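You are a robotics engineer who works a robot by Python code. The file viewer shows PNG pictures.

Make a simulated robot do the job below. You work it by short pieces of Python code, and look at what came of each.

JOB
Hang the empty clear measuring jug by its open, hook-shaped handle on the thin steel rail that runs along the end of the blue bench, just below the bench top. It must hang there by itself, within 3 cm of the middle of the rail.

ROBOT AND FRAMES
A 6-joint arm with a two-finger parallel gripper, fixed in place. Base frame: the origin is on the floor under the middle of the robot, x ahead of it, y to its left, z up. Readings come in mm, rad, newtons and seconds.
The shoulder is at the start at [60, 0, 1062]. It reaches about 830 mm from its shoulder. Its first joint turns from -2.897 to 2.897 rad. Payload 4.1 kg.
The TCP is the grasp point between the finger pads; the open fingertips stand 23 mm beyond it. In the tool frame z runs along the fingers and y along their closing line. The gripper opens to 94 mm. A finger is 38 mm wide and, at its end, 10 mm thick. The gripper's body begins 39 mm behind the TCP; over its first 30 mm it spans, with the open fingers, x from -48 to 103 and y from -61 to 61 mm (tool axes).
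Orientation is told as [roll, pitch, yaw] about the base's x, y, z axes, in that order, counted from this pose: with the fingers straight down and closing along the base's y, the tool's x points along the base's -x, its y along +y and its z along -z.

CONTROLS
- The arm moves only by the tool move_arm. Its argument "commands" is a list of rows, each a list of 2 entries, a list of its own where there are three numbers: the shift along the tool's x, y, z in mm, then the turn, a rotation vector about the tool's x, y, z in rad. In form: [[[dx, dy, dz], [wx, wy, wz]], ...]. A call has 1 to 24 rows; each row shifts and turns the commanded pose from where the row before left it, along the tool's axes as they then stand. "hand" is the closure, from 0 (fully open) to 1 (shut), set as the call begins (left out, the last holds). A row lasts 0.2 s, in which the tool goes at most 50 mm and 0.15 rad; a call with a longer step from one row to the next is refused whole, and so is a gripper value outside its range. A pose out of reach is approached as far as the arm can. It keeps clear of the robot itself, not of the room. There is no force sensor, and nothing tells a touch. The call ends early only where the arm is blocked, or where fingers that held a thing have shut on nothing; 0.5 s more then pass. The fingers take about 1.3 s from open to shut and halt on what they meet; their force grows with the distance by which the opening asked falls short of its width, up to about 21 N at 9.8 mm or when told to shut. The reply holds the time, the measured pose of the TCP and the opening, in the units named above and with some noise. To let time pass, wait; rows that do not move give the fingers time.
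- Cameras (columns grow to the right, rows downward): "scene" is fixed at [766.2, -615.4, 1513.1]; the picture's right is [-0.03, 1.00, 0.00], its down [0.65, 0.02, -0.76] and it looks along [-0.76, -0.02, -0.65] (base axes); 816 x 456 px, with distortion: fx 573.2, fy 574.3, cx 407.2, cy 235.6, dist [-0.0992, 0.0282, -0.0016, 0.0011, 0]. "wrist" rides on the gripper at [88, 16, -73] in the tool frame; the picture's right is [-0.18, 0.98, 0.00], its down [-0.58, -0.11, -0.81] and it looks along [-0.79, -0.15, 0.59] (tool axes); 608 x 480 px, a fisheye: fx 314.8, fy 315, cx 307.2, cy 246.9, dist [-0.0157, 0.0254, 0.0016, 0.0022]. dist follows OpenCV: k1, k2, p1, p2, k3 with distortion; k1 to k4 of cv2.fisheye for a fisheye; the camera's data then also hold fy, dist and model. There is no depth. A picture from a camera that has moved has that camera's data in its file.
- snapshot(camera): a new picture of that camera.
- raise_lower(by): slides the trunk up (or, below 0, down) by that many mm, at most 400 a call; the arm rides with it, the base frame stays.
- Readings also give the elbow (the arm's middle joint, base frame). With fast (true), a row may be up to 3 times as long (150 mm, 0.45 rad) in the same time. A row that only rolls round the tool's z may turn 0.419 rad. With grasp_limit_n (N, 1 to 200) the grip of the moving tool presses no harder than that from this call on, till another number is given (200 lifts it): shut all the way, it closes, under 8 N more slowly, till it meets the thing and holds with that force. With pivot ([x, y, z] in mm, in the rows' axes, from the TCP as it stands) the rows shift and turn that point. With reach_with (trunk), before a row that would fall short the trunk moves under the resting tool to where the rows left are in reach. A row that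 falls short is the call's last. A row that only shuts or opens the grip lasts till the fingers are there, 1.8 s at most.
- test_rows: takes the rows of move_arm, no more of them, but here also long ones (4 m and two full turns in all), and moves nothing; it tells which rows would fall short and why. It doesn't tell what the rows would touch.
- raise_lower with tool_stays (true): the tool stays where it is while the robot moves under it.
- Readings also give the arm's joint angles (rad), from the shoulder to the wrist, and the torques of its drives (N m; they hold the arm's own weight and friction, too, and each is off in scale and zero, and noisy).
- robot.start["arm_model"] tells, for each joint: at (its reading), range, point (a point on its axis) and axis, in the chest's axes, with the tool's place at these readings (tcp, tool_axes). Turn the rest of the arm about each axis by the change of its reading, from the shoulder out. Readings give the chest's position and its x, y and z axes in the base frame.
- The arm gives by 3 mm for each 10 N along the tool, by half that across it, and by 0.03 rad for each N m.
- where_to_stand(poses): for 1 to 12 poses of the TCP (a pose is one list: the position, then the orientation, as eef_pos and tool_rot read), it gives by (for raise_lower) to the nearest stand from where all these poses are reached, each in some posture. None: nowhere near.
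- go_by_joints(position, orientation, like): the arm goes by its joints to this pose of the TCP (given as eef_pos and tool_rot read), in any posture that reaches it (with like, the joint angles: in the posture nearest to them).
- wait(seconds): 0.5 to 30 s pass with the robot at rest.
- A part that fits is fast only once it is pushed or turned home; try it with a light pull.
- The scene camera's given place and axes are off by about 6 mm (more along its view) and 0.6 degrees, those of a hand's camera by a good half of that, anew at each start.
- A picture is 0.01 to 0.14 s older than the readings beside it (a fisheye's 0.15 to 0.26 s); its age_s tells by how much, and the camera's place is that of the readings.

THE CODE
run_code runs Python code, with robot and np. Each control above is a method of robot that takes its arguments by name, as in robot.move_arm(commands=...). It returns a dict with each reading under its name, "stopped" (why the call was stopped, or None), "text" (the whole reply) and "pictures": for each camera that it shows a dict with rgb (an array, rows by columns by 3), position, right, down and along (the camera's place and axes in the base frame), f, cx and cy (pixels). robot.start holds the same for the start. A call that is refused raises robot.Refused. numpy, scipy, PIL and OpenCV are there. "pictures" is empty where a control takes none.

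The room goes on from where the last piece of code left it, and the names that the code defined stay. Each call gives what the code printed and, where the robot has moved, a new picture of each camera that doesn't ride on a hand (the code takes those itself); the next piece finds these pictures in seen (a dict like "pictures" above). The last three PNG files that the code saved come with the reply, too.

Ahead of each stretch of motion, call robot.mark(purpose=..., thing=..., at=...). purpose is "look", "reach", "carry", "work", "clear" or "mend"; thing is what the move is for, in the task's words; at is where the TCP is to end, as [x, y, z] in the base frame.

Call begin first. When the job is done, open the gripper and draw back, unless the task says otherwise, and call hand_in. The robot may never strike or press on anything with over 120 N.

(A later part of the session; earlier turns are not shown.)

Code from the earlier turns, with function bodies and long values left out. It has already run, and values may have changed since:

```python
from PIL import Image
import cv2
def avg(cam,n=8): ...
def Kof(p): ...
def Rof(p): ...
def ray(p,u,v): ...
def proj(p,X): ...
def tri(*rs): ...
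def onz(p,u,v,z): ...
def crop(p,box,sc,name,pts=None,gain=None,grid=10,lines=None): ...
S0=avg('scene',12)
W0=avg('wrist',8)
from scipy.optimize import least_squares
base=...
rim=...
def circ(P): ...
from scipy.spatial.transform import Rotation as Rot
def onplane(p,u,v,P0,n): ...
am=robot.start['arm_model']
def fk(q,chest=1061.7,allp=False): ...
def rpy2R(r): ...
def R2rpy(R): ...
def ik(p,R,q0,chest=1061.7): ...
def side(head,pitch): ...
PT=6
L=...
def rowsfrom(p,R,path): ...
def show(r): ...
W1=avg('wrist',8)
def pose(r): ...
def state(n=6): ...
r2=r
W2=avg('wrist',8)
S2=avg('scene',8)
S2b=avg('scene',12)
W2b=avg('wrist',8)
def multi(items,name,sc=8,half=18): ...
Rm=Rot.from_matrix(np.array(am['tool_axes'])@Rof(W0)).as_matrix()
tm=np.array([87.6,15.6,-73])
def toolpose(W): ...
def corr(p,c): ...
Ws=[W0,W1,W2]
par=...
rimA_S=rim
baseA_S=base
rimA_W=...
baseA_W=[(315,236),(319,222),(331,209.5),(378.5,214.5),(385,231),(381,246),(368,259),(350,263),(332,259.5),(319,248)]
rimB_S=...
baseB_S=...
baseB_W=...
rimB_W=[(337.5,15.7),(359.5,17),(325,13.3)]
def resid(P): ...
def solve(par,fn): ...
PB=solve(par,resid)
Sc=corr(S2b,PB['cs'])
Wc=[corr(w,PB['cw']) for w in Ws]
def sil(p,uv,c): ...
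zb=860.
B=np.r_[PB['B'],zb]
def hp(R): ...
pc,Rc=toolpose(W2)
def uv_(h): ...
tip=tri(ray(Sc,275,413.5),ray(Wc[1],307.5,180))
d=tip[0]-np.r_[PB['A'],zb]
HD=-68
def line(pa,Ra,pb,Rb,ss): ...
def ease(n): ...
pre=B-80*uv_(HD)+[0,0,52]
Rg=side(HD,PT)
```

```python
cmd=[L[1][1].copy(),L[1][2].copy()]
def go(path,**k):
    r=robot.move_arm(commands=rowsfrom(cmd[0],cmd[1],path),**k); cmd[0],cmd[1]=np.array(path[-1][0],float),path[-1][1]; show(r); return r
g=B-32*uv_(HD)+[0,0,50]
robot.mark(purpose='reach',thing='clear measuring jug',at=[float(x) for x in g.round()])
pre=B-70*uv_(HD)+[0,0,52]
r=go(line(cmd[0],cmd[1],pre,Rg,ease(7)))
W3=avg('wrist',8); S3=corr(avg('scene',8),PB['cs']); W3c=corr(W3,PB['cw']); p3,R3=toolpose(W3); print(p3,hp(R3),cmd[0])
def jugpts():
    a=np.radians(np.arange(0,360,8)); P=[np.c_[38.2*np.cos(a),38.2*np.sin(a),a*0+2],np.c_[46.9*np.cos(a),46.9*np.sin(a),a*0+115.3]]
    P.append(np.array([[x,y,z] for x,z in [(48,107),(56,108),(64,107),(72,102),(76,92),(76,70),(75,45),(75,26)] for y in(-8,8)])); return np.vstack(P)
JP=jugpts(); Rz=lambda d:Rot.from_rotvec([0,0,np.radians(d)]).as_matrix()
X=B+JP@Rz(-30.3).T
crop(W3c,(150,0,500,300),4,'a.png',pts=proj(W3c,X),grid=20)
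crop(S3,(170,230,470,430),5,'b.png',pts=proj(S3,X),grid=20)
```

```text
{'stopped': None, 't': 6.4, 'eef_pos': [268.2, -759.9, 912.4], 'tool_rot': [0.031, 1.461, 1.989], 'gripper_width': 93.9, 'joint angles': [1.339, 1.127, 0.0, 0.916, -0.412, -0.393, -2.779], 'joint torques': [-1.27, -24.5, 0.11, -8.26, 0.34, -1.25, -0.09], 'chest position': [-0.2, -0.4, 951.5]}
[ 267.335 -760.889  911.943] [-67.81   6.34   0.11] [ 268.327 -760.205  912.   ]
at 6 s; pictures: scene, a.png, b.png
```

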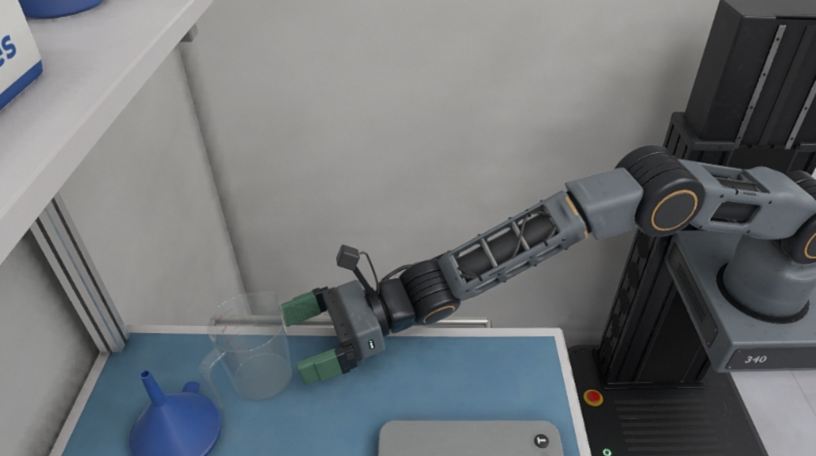

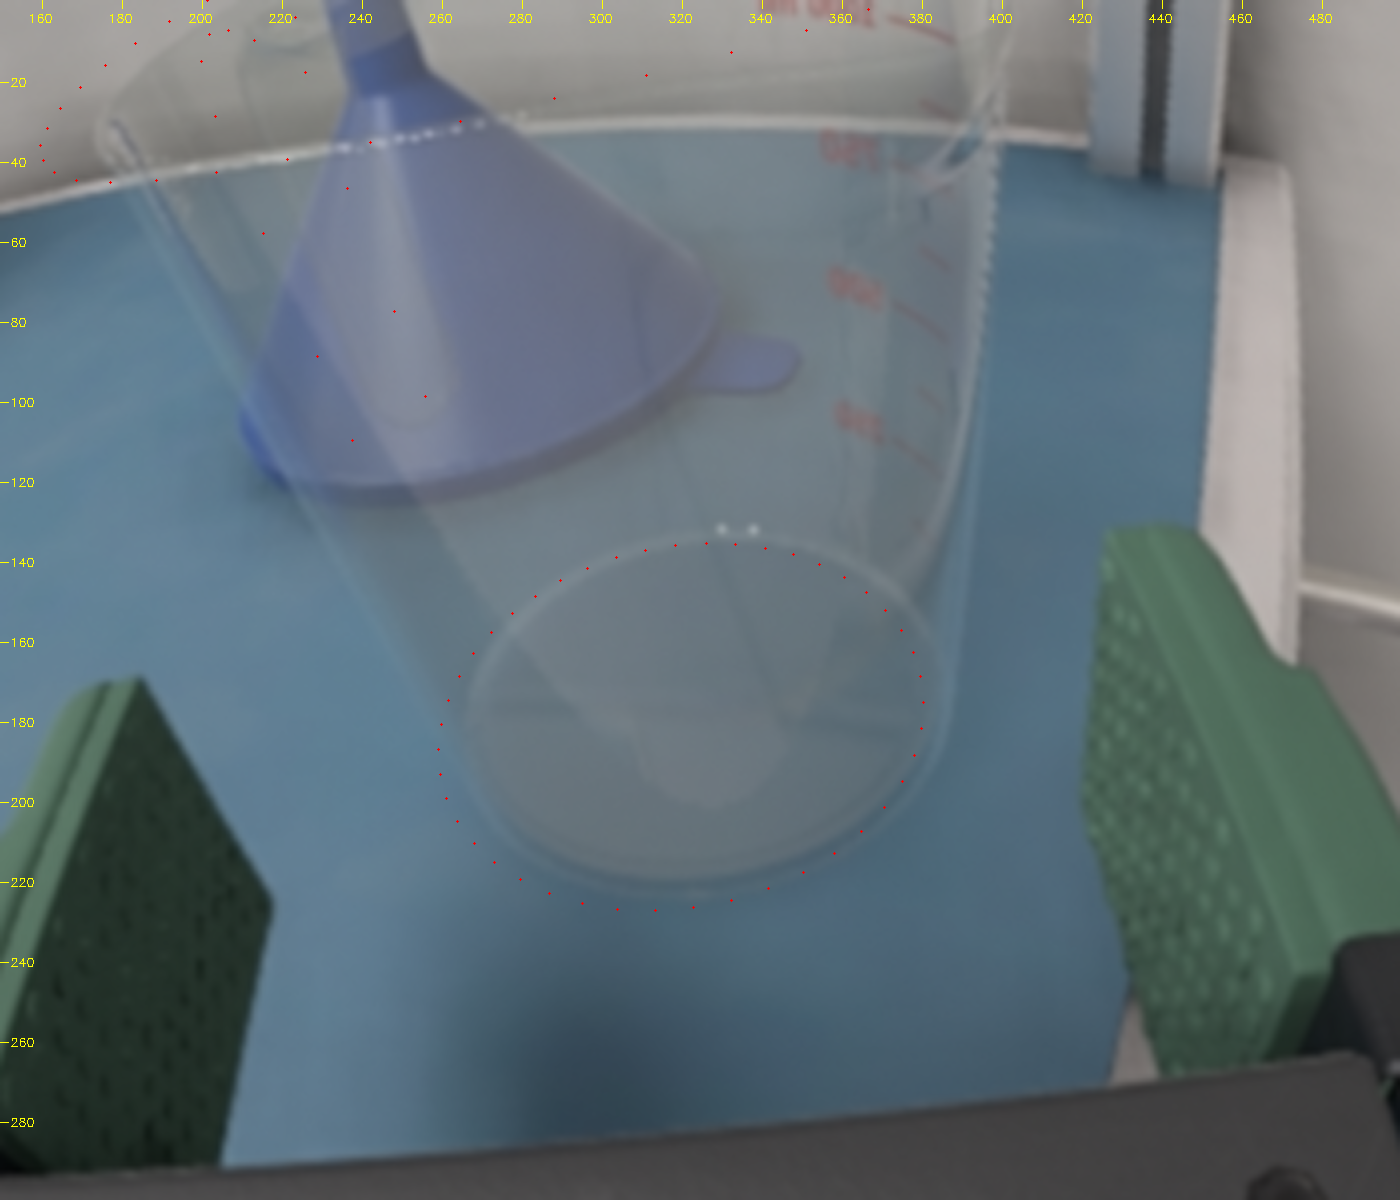

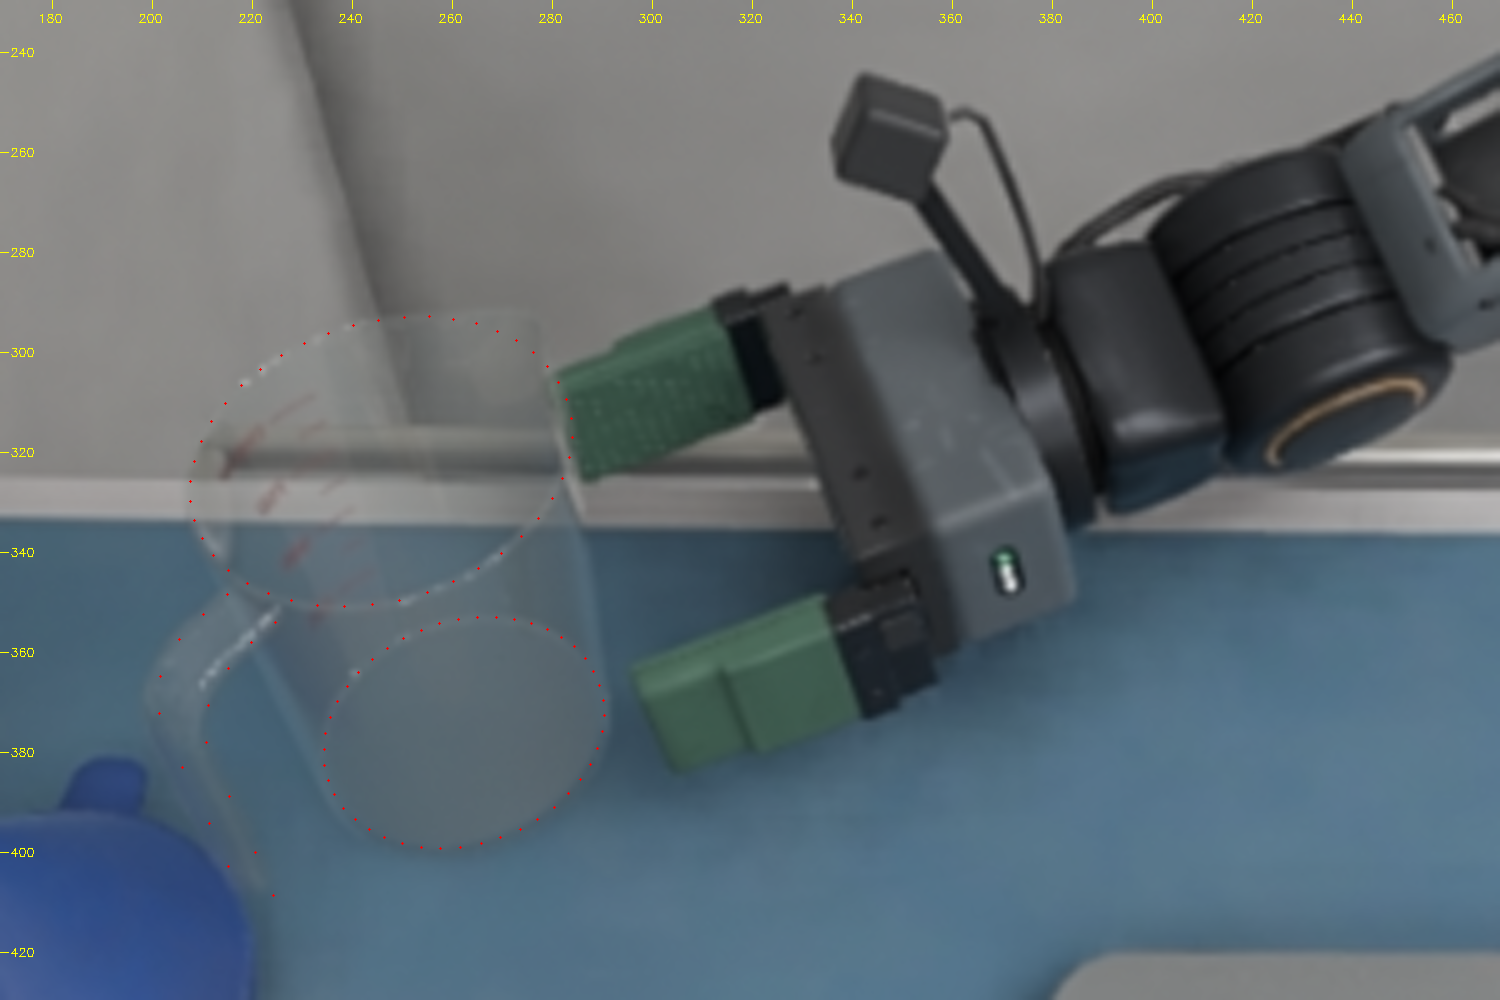

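```python
import time
time.sleep(1)
W3b=avg('wrist',8); print(W3b['age_s'],W3['age_s'],toolpose(W3b)[0],hp(toolpose(W3b)[1]),np.abs(W3b['rgb']-W3['rgb']).mean())
W3c=corr(W3b,PB['cw'])
ENV=np.array([[220.9,y,860] for y in range(-1030,-420,10)]+[[139.5,y,801.2] for y in range(-951,-499,10)]+[[x,-951.3,801.2] for x in range(140,210,10)])
crop(W3c,(150,0,600,300),3,'a.png',pts=proj(W3c,np.vstack([X,ENV])),grid=20,gain=.5)
SCR=np.array([[26.2,y,-48.3] for y in (-39.5,-21.7,21.7,39.5)]+[[x,y,22.8] for x in(-18.6,18.6) for y in (-47.9,47.9)])
p3,R3=toolpose(W3b);S3=corr(avg('scene',8),PB['cs'])
crop(S3,(270,270,400,400),8,'b.png',pts=proj(S3,p3+SCR@R3.T))
```

```text
0.226 0.226 [ 267.335 -760.889  911.943] [-67.81   6.34   0.11] 3.01633086622807
at 6 s; pictures: a.png, b.png
```

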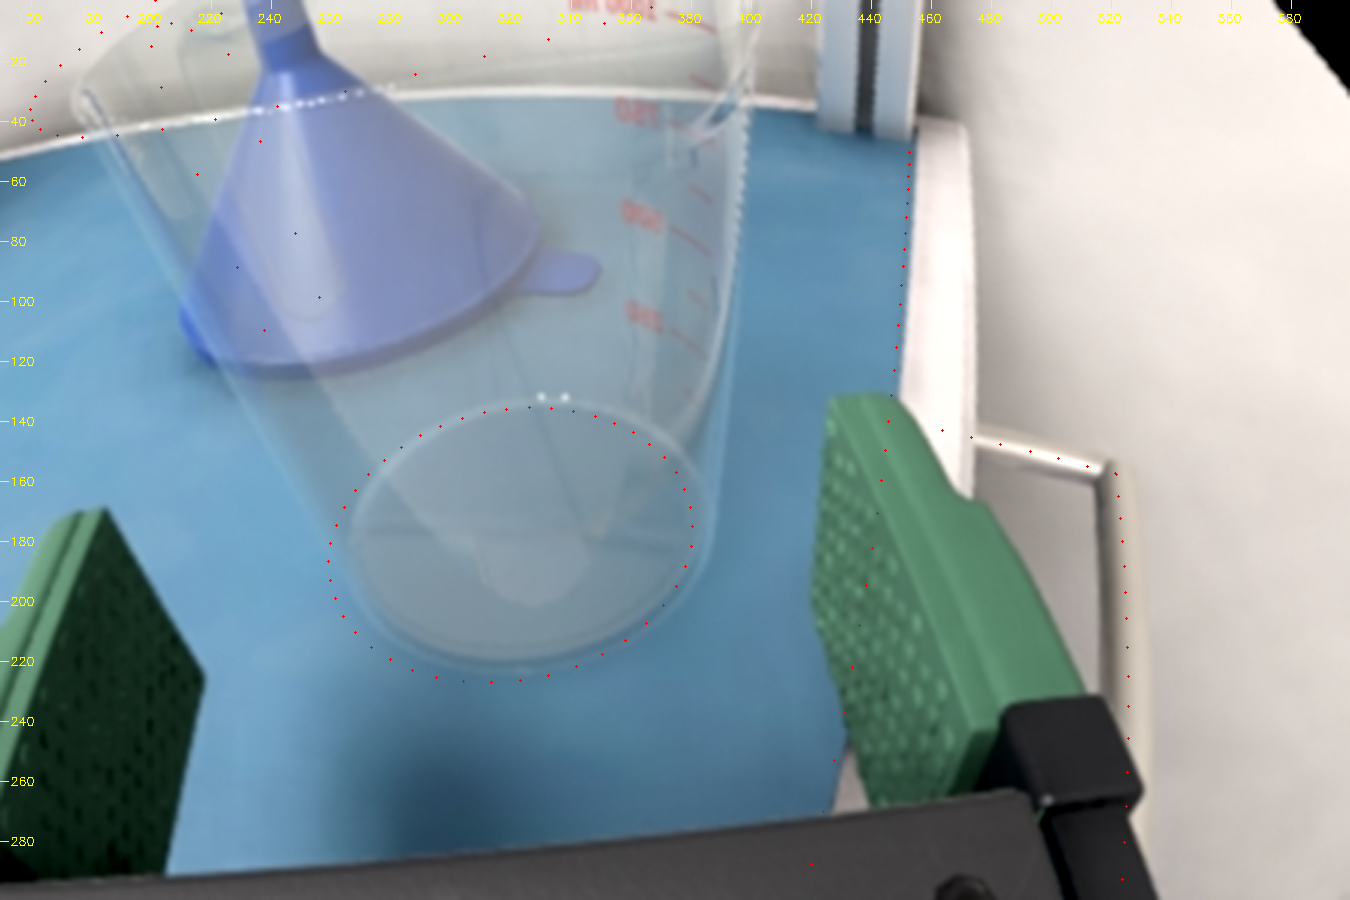

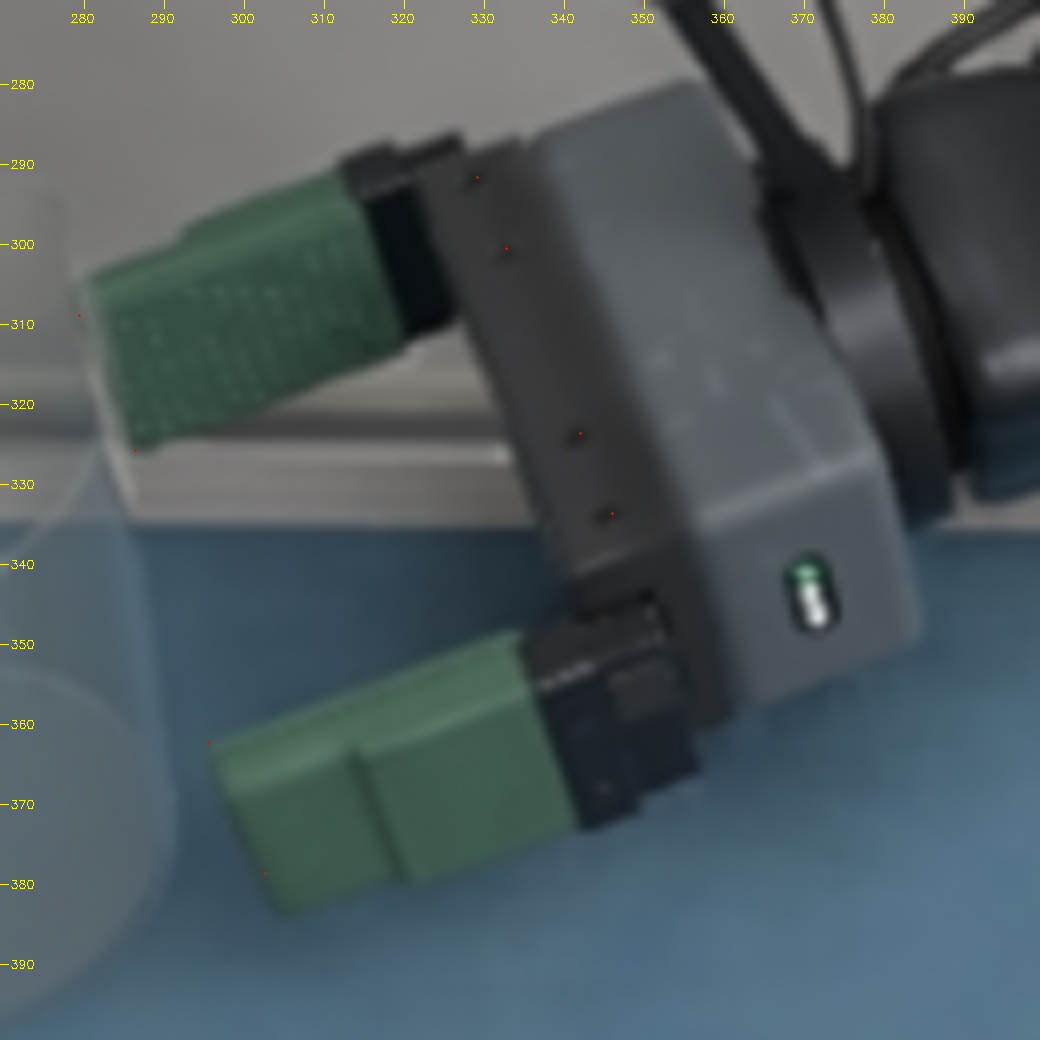

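```python
r=robot.wait(seconds=.5); show(r)
W3=avg('wrist',8); W3c=corr(W3,PB['cw']); p3,R3=toolpose(W3); print(p3,hp(R3))
crop(W3c,(140,0,440,260),5,'a.png',pts=proj(W3c,np.vstack([X,ENV])),grid=20,gain=.5)
```

```text
{'stopped': None, 't': 6.9, 'eef_pos': [268.3, -759.4, 912.9], 'tool_rot': [0.028, 1.463, 1.985], 'gripper_width': 93.9, 'joint angles': [1.339, 1.126, 0.0, 0.92, -0.408, -0.394, -2.782], 'joint torques': [-0.73, -24.31, 0.06, -8.25, 0.32, -1.19, -0.1], 'chest position': [-0.2, -0.2, 951.5]}
[ 267.032 -761.371  912.282] [-67.82   6.22   0.09]
at 7 s; pictures: scene, a.png
```

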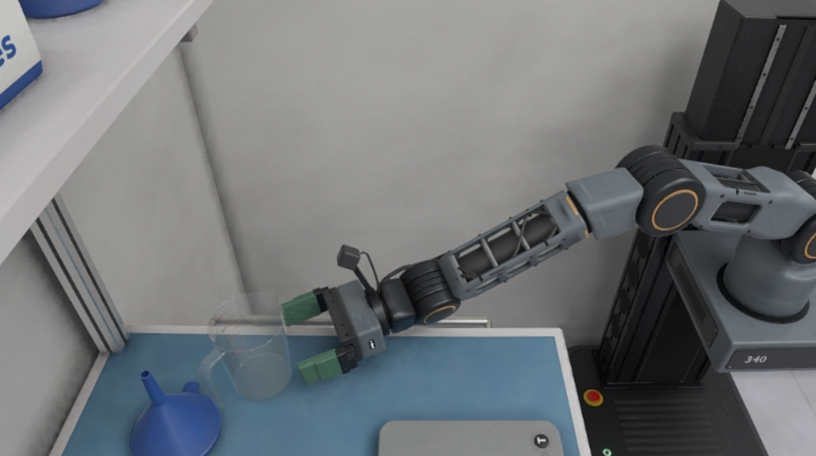

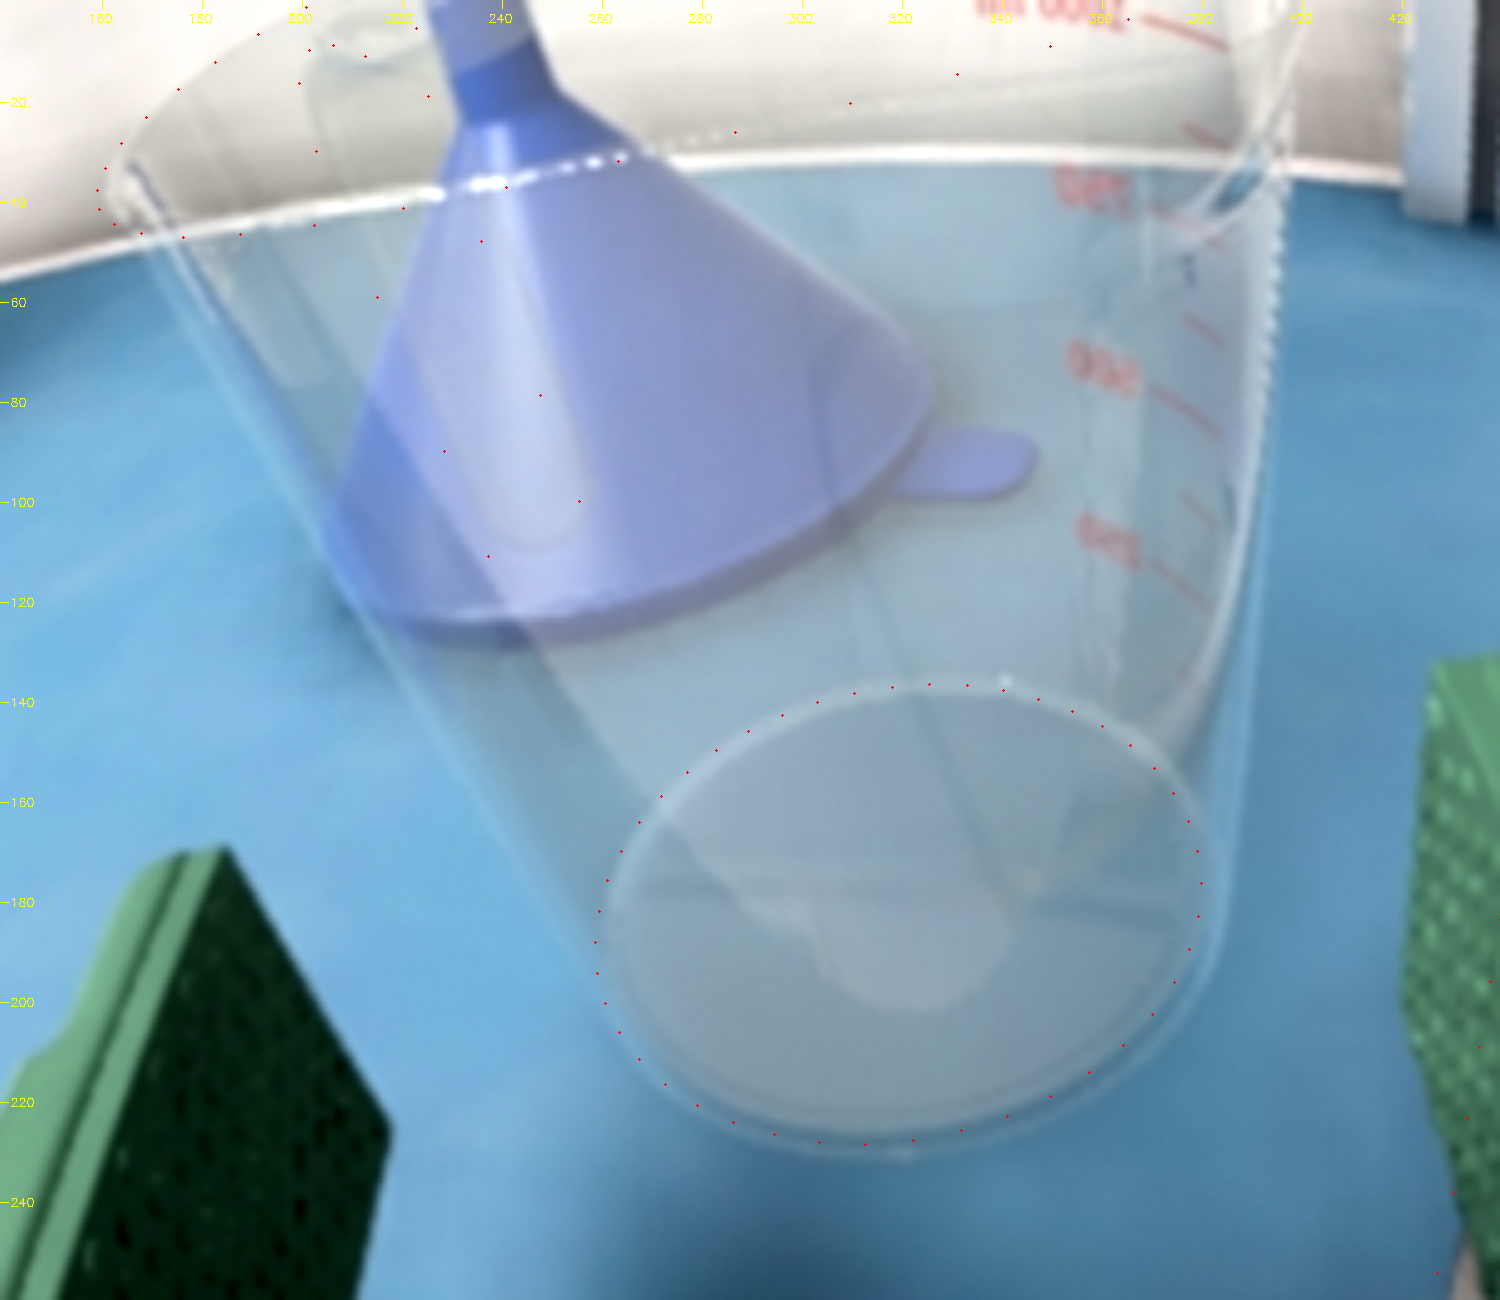

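```python
left=uv_(HD+90)
g=B-32*uv_(HD)+[0,0,50.5]+0.8*left
r=go(line(cmd[0],cmd[1],g,Rg,[.2,.45,.68,.85,.95,1]))
r=go([(g,Rg)],hand=1,grasp_limit_n=14)
W4=avg('wrist',6); W4c=corr(W4,PB['cw']); p4,R4=toolpose(W4); print(p4,hp(R4),g)
S4=corr(avg('scene',6),PB['cs'])
crop(W4c,(0,0,608,400),2,'a.png',pts=proj(W4c,X),grid=40,gain=.5)
crop(S4,(170,230,470,430),5,'b.png',pts=proj(S4,X),grid=20)
```

```text
{'stopped': None, 't': 8.7, 'eef_pos': [282.8, -794.9, 909.9], 'tool_rot': [0.028, 1.463, 1.985], 'gripper_width': 93.9, 'joint angles': [1.326, 1.417, 0.0, 0.367, -0.948, -0.175, -2.218], 'joint torques': [-0.52, -25.38, 0.13, -8.93, 0.23, -0.75, -0.04], 'chest position': [-0.2, -0.2, 951.5]}
{'stopped': None, 't': 9.8, 'eef_pos': [282.5, -795.1, 910.1], 'tool_rot': [0.028, 1.463, 1.985], 'gripper_width': 86.4, 'joint angles': [1.328, 1.419, 0.0, 0.36, -0.96, -0.175, -2.208], 'joint torques': [-0.74, -24.64, 0.12, -9.12, 0.28, -0.65, -0.05], 'chest position': [-0.2, -0.2, 951.5]}
[ 283.056 -795.871  909.887] [-67.75   6.13   0.09] [ 283.304 -795.138  910.5  ]
at 10 s; pictures: scene, a.png, b.png
```

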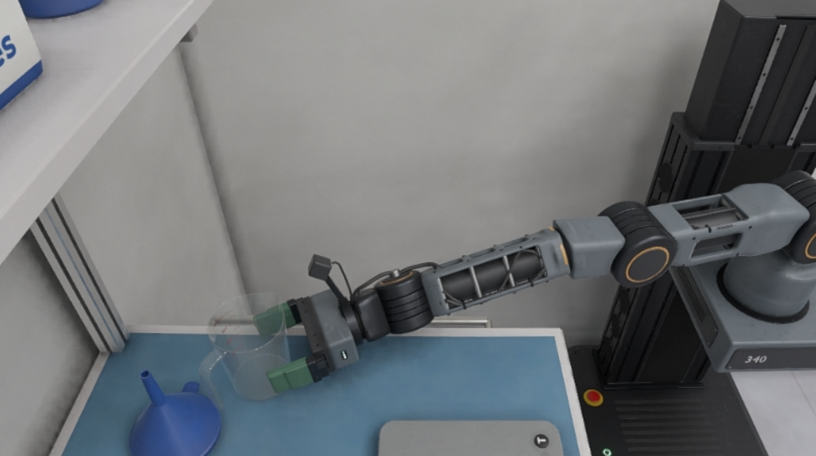

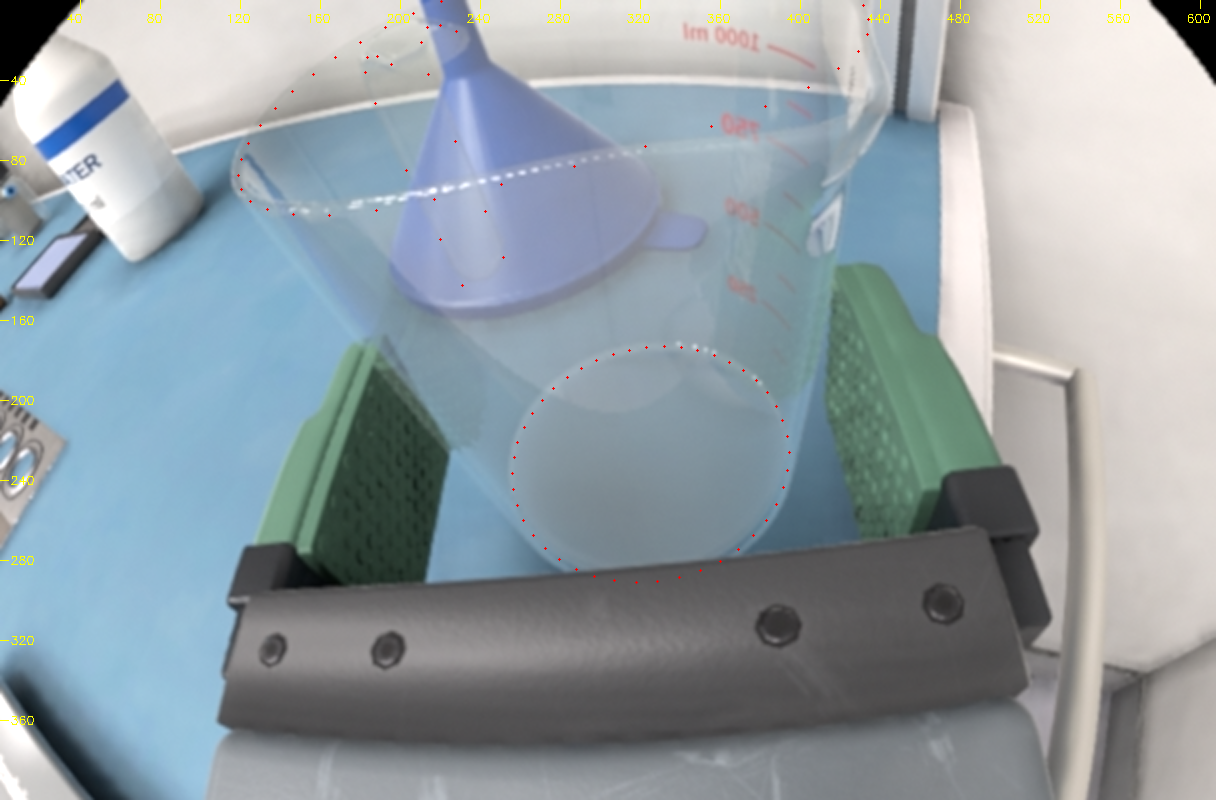

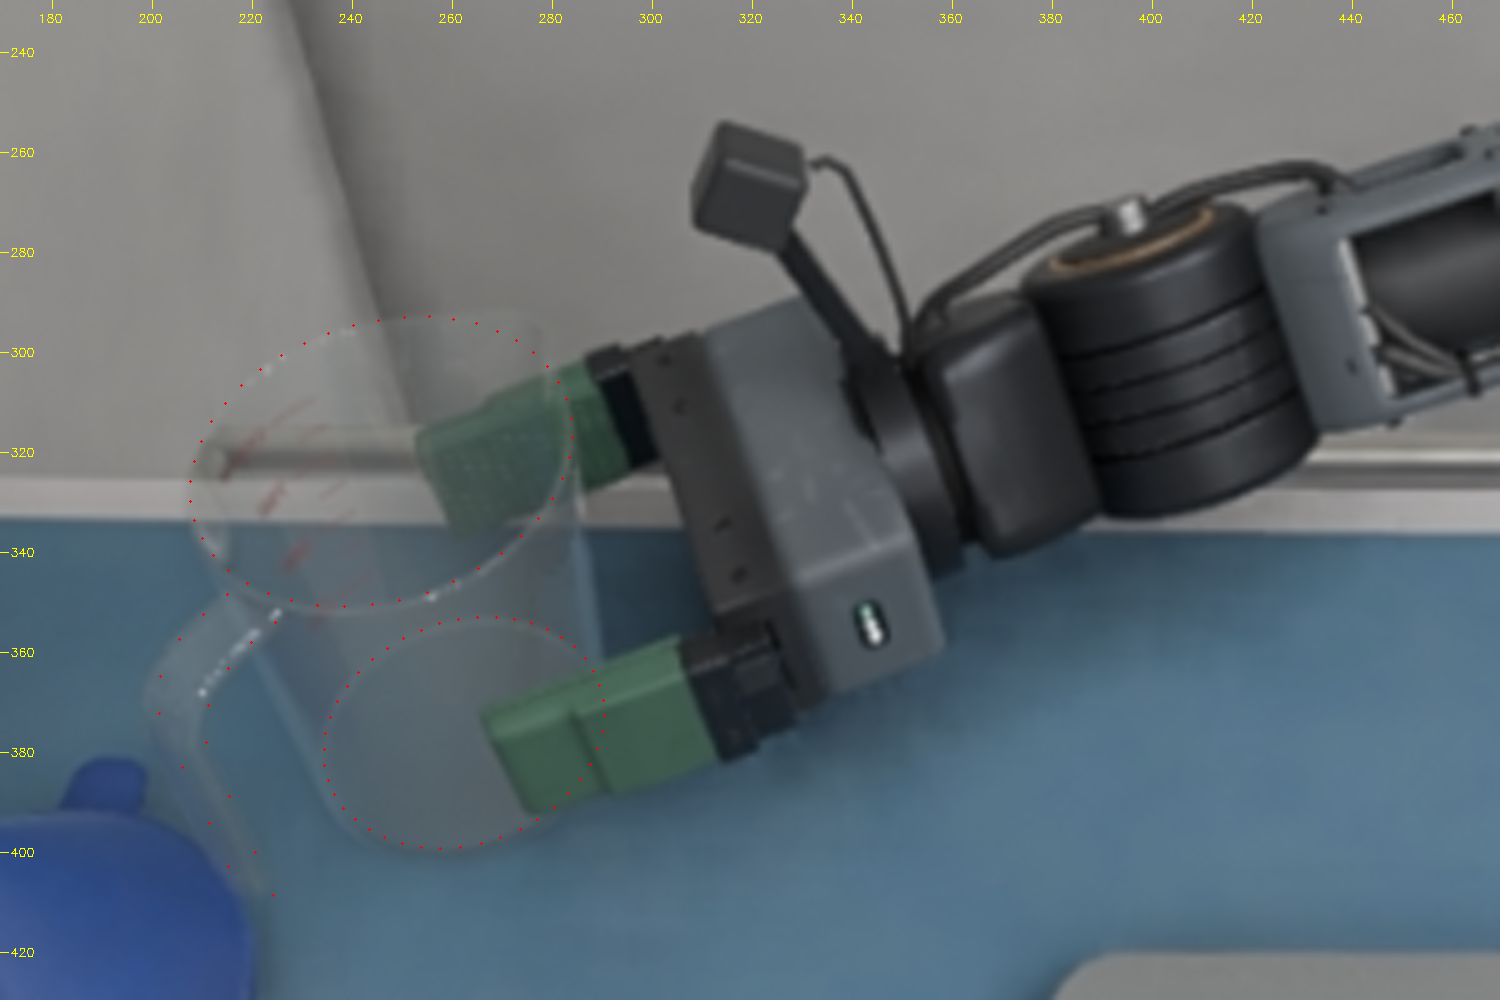

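```python
g2=g-40*uv_(-73)
robot.mark(purpose='mend',thing='clear measuring jug',at=[float(x) for x in g2.round()])
ss=[.04,.14,.32,.55,.77,.93,1,1]; zz=[1,2.5,3,3,2.5,1.2,0,0]
r=go([(g+(g2-g)*s+[0,0,z],Rg) for s,z in zip(ss,zz)])
def look(Xf,box=(170,230,470,430)):
    global Wn,Wnc,pn,Rn,Sn
    Wn=avg('wrist',8); Wnc=corr(Wn,PB['cw']); pn,Rn=toolpose(Wn); print(pn,hp(Rn),cmd[0])
    Sn=corr(avg('scene',8),PB['cs']); X=Xf()
    crop(Wnc,(0,0,608,400),2,'a.png',pts=proj(Wnc,X),grid=40,gain=.5)
    crop(Sn,box,5,'b.png',pts=proj(Sn,X),grid=20)
B2=B+g2-g
look(lambda:B2+JP@Rz(-30.3).T)
```

```text
{'stopped': None, 't': 11.6, 'eef_pos': [272.3, -757.2, 911.0], 'tool_rot': [0.031, 1.463, 1.99], 'gripper_width': 86.3, 'joint angles': [1.33, 1.122, 0.0, 0.934, -0.377, -0.403, -2.812], 'joint torques': [-0.62, -24.38, 0.09, -8.41, 0.33, -1.25, -0.09], 'chest position': [-0.2, -0.3, 951.5]}
[ 271.841 -758.311  909.968] [-67.88   6.23   0.11] [ 271.609 -756.886  910.5  ]
at 12 s; pictures: scene, a.png, b.png
```

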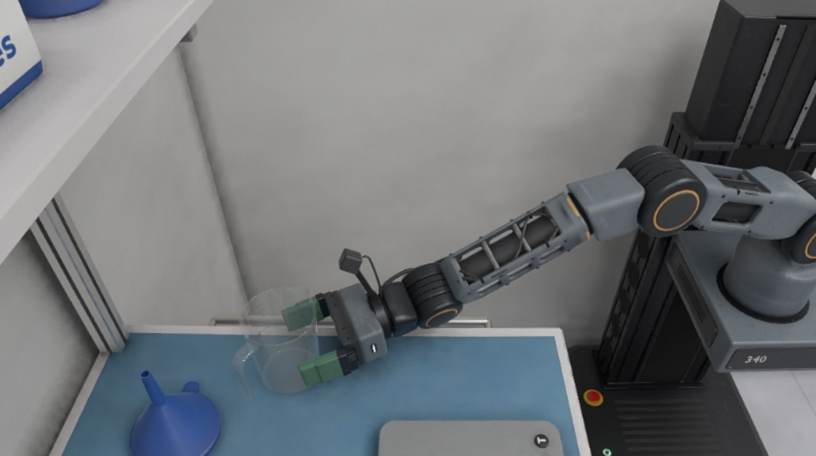

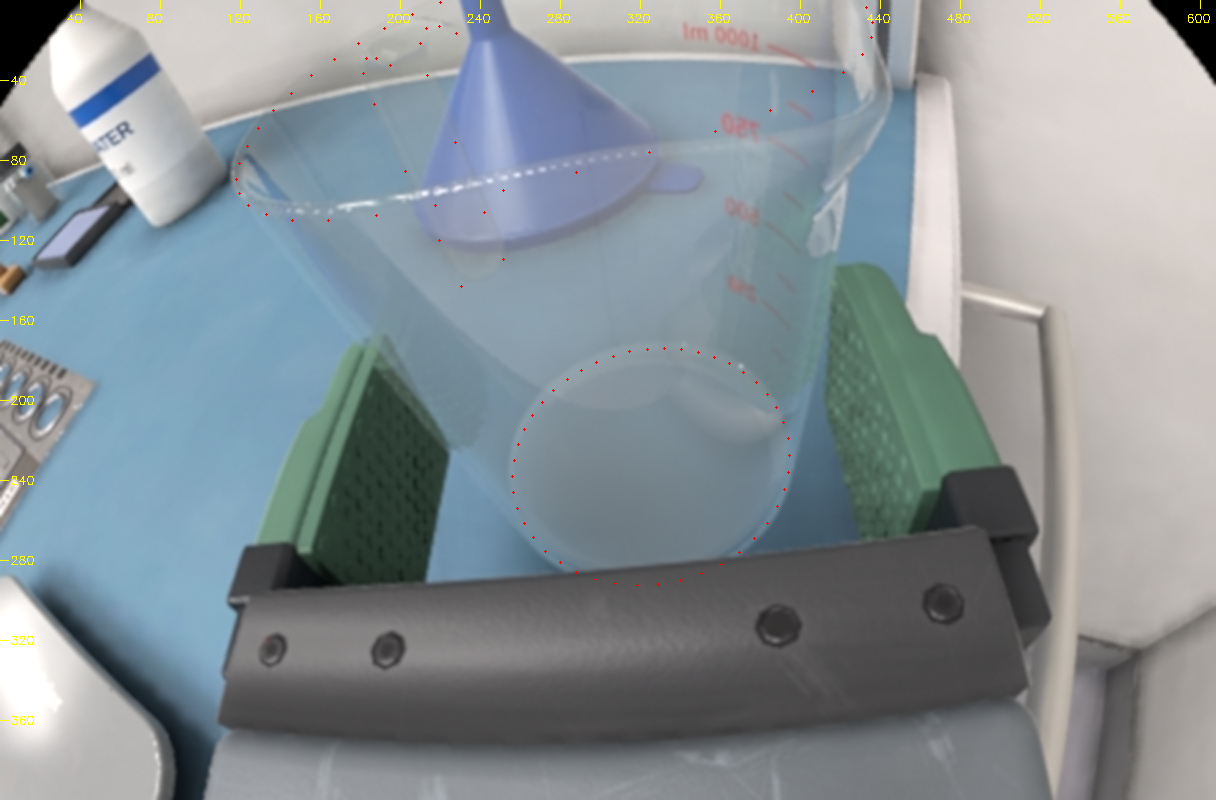

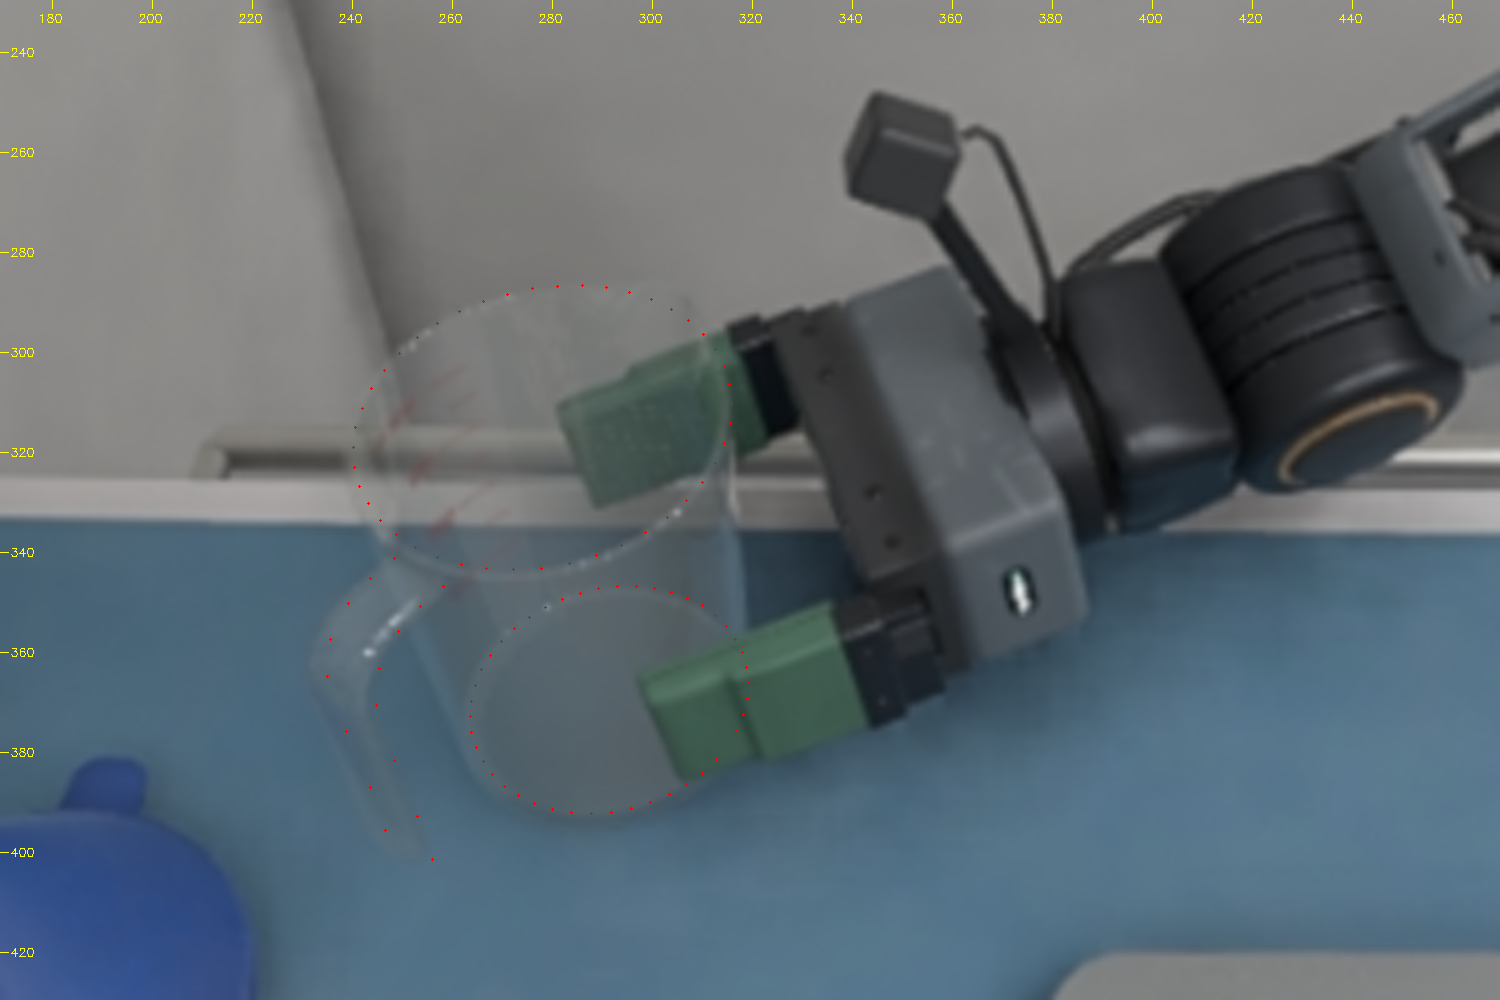

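```python
g3=g2+18*uv_(HD)+0.4*left
robot.mark(purpose='reach',thing='clear measuring jug',at=[float(x) for x in g3.round()])
r=go([(g2,Rg)],hand=0)
r=go(line(g2,Rg,g3,Rg,[.25,.6,.88,1]))
r=go([(g3,Rg)],hand=1,grasp_limit_n=20)
look(lambda:B2+JP@Rz(-30.3).T)
```

```text
{'stopped': None, 't': 12.4, 'eef_pos': [272.2, -757.2, 911.0], 'tool_rot': [0.03, 1.463, 1.987], 'gripper_width': 93.9, 'joint angles': [1.33, 1.124, 0.0, 0.934, -0.377, -0.405, -2.812], 'joint torques': [-0.75, -23.29, 0.18, -8.64, 0.31, -1.23, -0.09], 'chest position': [-0.2, -0.2, 951.5]}
{'stopped': None, 't': 13.5, 'eef_pos': [277.6, -773.0, 910.2], 'tool_rot': [0.023, 1.465, 1.981], 'gripper_width': 93.9, 'joint angles': [1.326, 1.213, 0.0, 0.759, -0.456, -0.325, -2.724], 'joint torques': [-0.97, -24.25, 0.12, -8.41, 0.3, -1.1, -0.11], 'chest position': [-0.2, -0.2, 951.5]}
{'stopped': None, 't': 14.7, 'eef_pos': [277.5, -773.1, 909.9], 'tool_rot': [0.014, 1.465, 1.971], 'gripper_width': 87.5, 'joint angles': [1.326, 1.215, 0.0, 0.757, -0.456, -0.325, -2.724], 'joint torques': [-0.77, -24.04, 0.01, -8.59, 0.25, -1.09, -0.08], 'chest position': [-0.2, -0.2, 951.5]}
[ 279.03  -775.293  909.03 ] [-67.88   6.12  -0.04] [ 278.723 -773.425  910.5  ]
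at 15 s; pictures: scene, a.png, b.png
```

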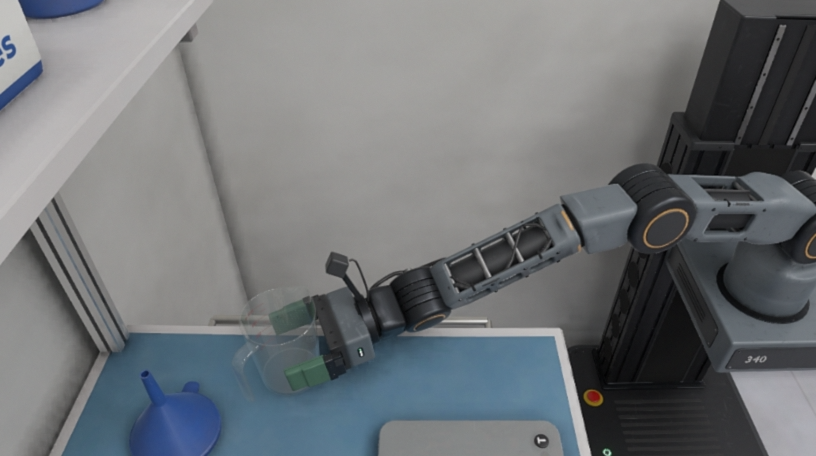

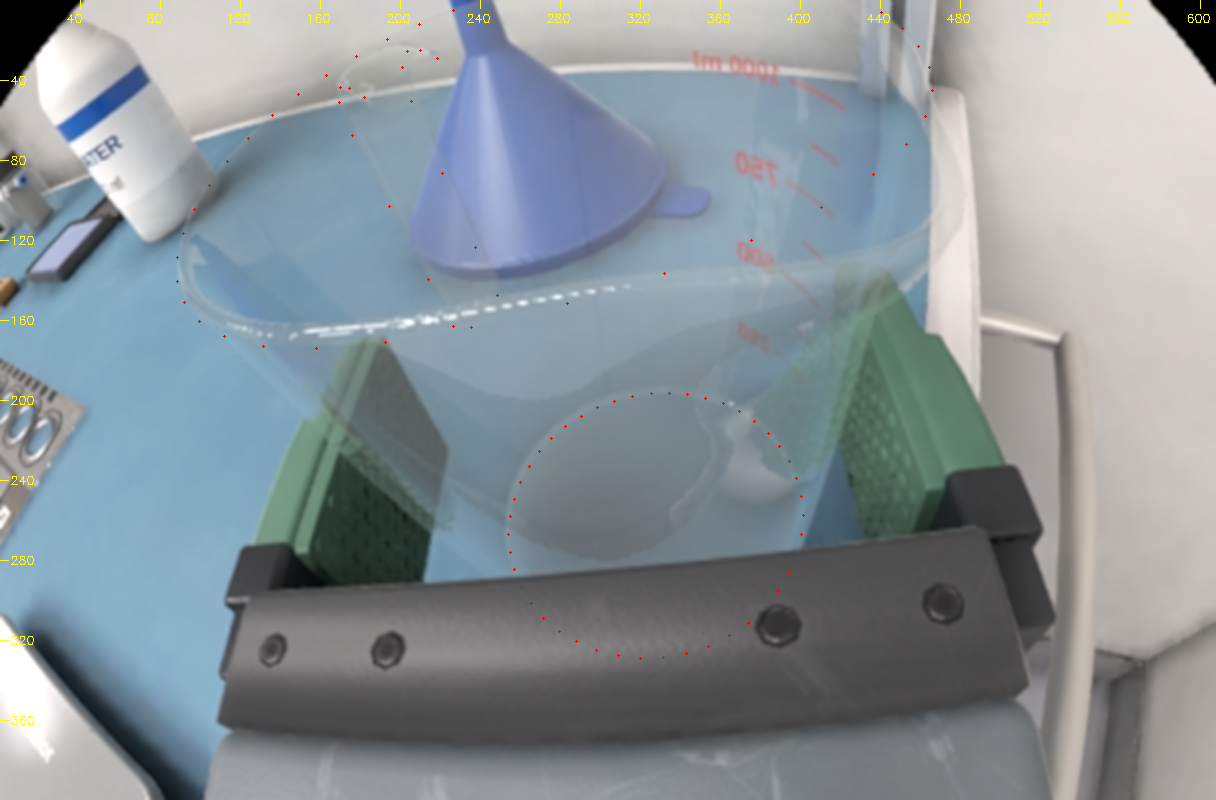

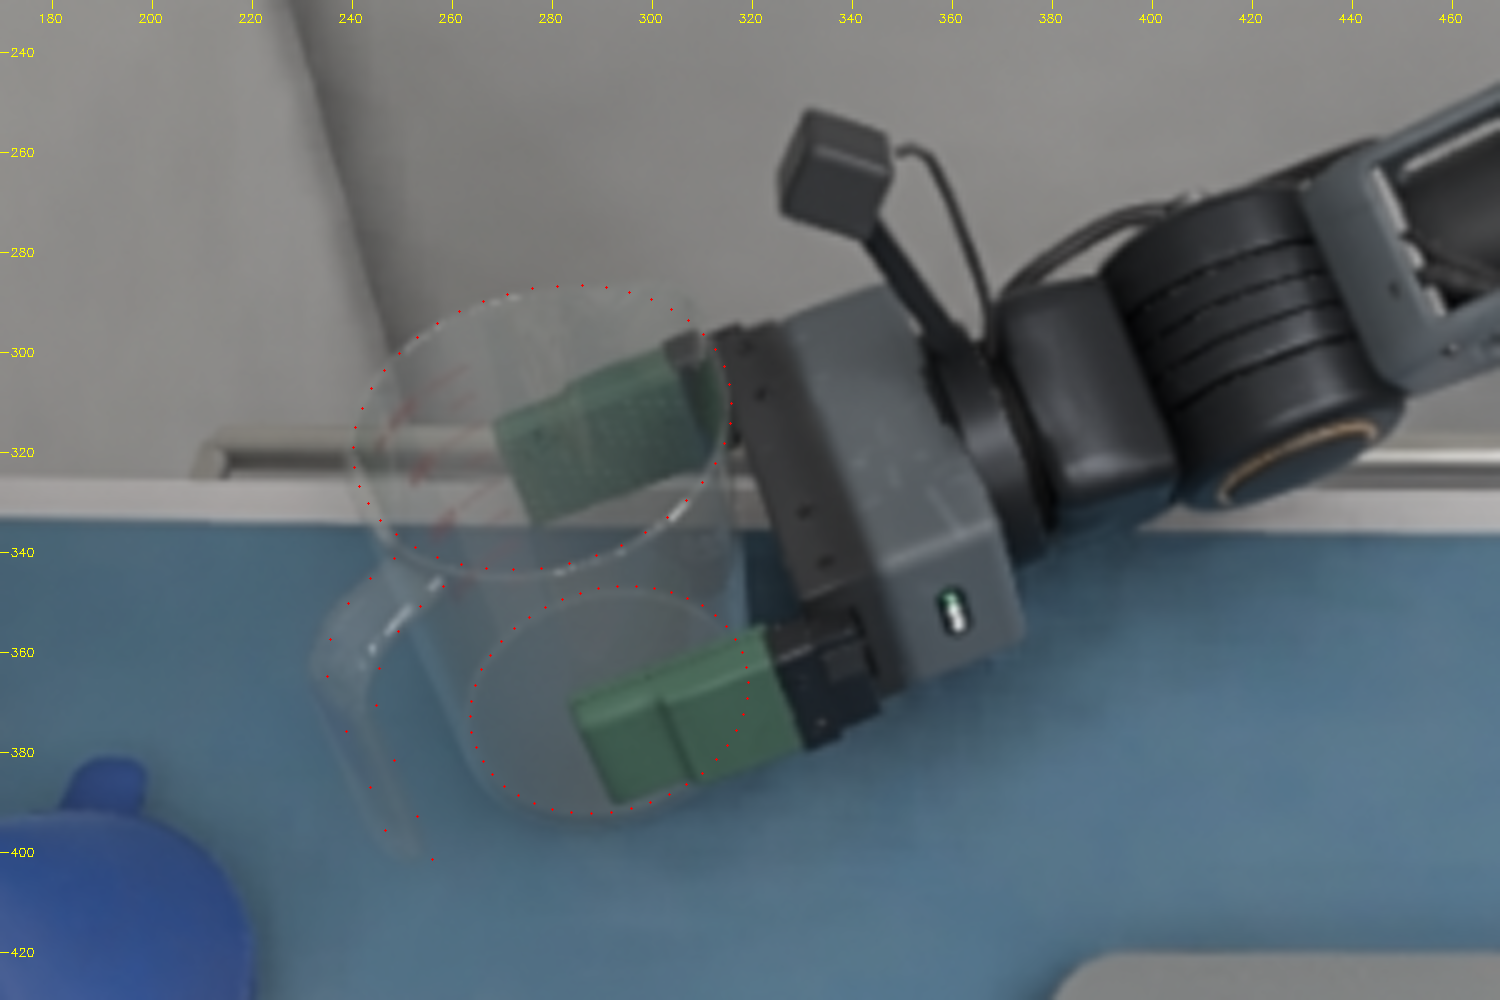

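```python
def rect(p,C,R,off,sc=7,xr=(30,95),zr=(15,125)):
    xs=np.arange(*xr,1/sc); zs=np.arange(zr[1],zr[0],-1/sc); XX,ZZ=np.meshgrid(xs,zs)
    P=C+np.c_[XX.ravel(),np.full(XX.size,off),ZZ.ravel()]@R.T
    uv=proj(p,P).astype(np.float32).reshape(*XX.shape,2)
    im=cv2.remap(p['rgb'].astype(np.float32),uv[...,0],uv[...,1],cv2.INTER_CUBIC)
    gch=im[...,0]-0.4*im[...,2]; lo,hi=np.percentile(gch,[1,98]); im=np.repeat(np.clip((gch-lo)/(hi-lo)*255,0,255).astype(np.uint8)[...,None],3,2).copy()
    for x in range(xr[0],xr[1],10):
        for z in range(20,zr[1],10):
            c=(int((x-xr[0])*sc),int((zr[1]-z)*sc)); cv2.circle(im,c,1,(255,0,0),-1)
            if z==20: cv2.putText(im,str(x),(c[0]-8,c[1]+20),0,.4,(255,255,0),1)
            if x==xr[0]: cv2.putText(im,str(z),(3,c[1]),0,.4,(255,255,0),1)
    return im
SA=corr(S0,PB['cs']); A=np.r_[PB['A'],zb]
Image.fromarray(np.hstack([rect(SA,A,Rz(-30.3),8),rect(Sc,B,Rz(-30.3),8),rect(Sn,B2+[0,-.7,0],Rz(-30.3),8)])).save('a.png')
Image.fromarray(np.hstack([rect(SA,A,Rz(-30.3),-8),rect(Sc,B,Rz(-30.3),-8),rect(Wc[1],A,Rz(-30.3),8)])).save('b.png')
```

```text
at 15 s; pictures: a.png, b.png
```

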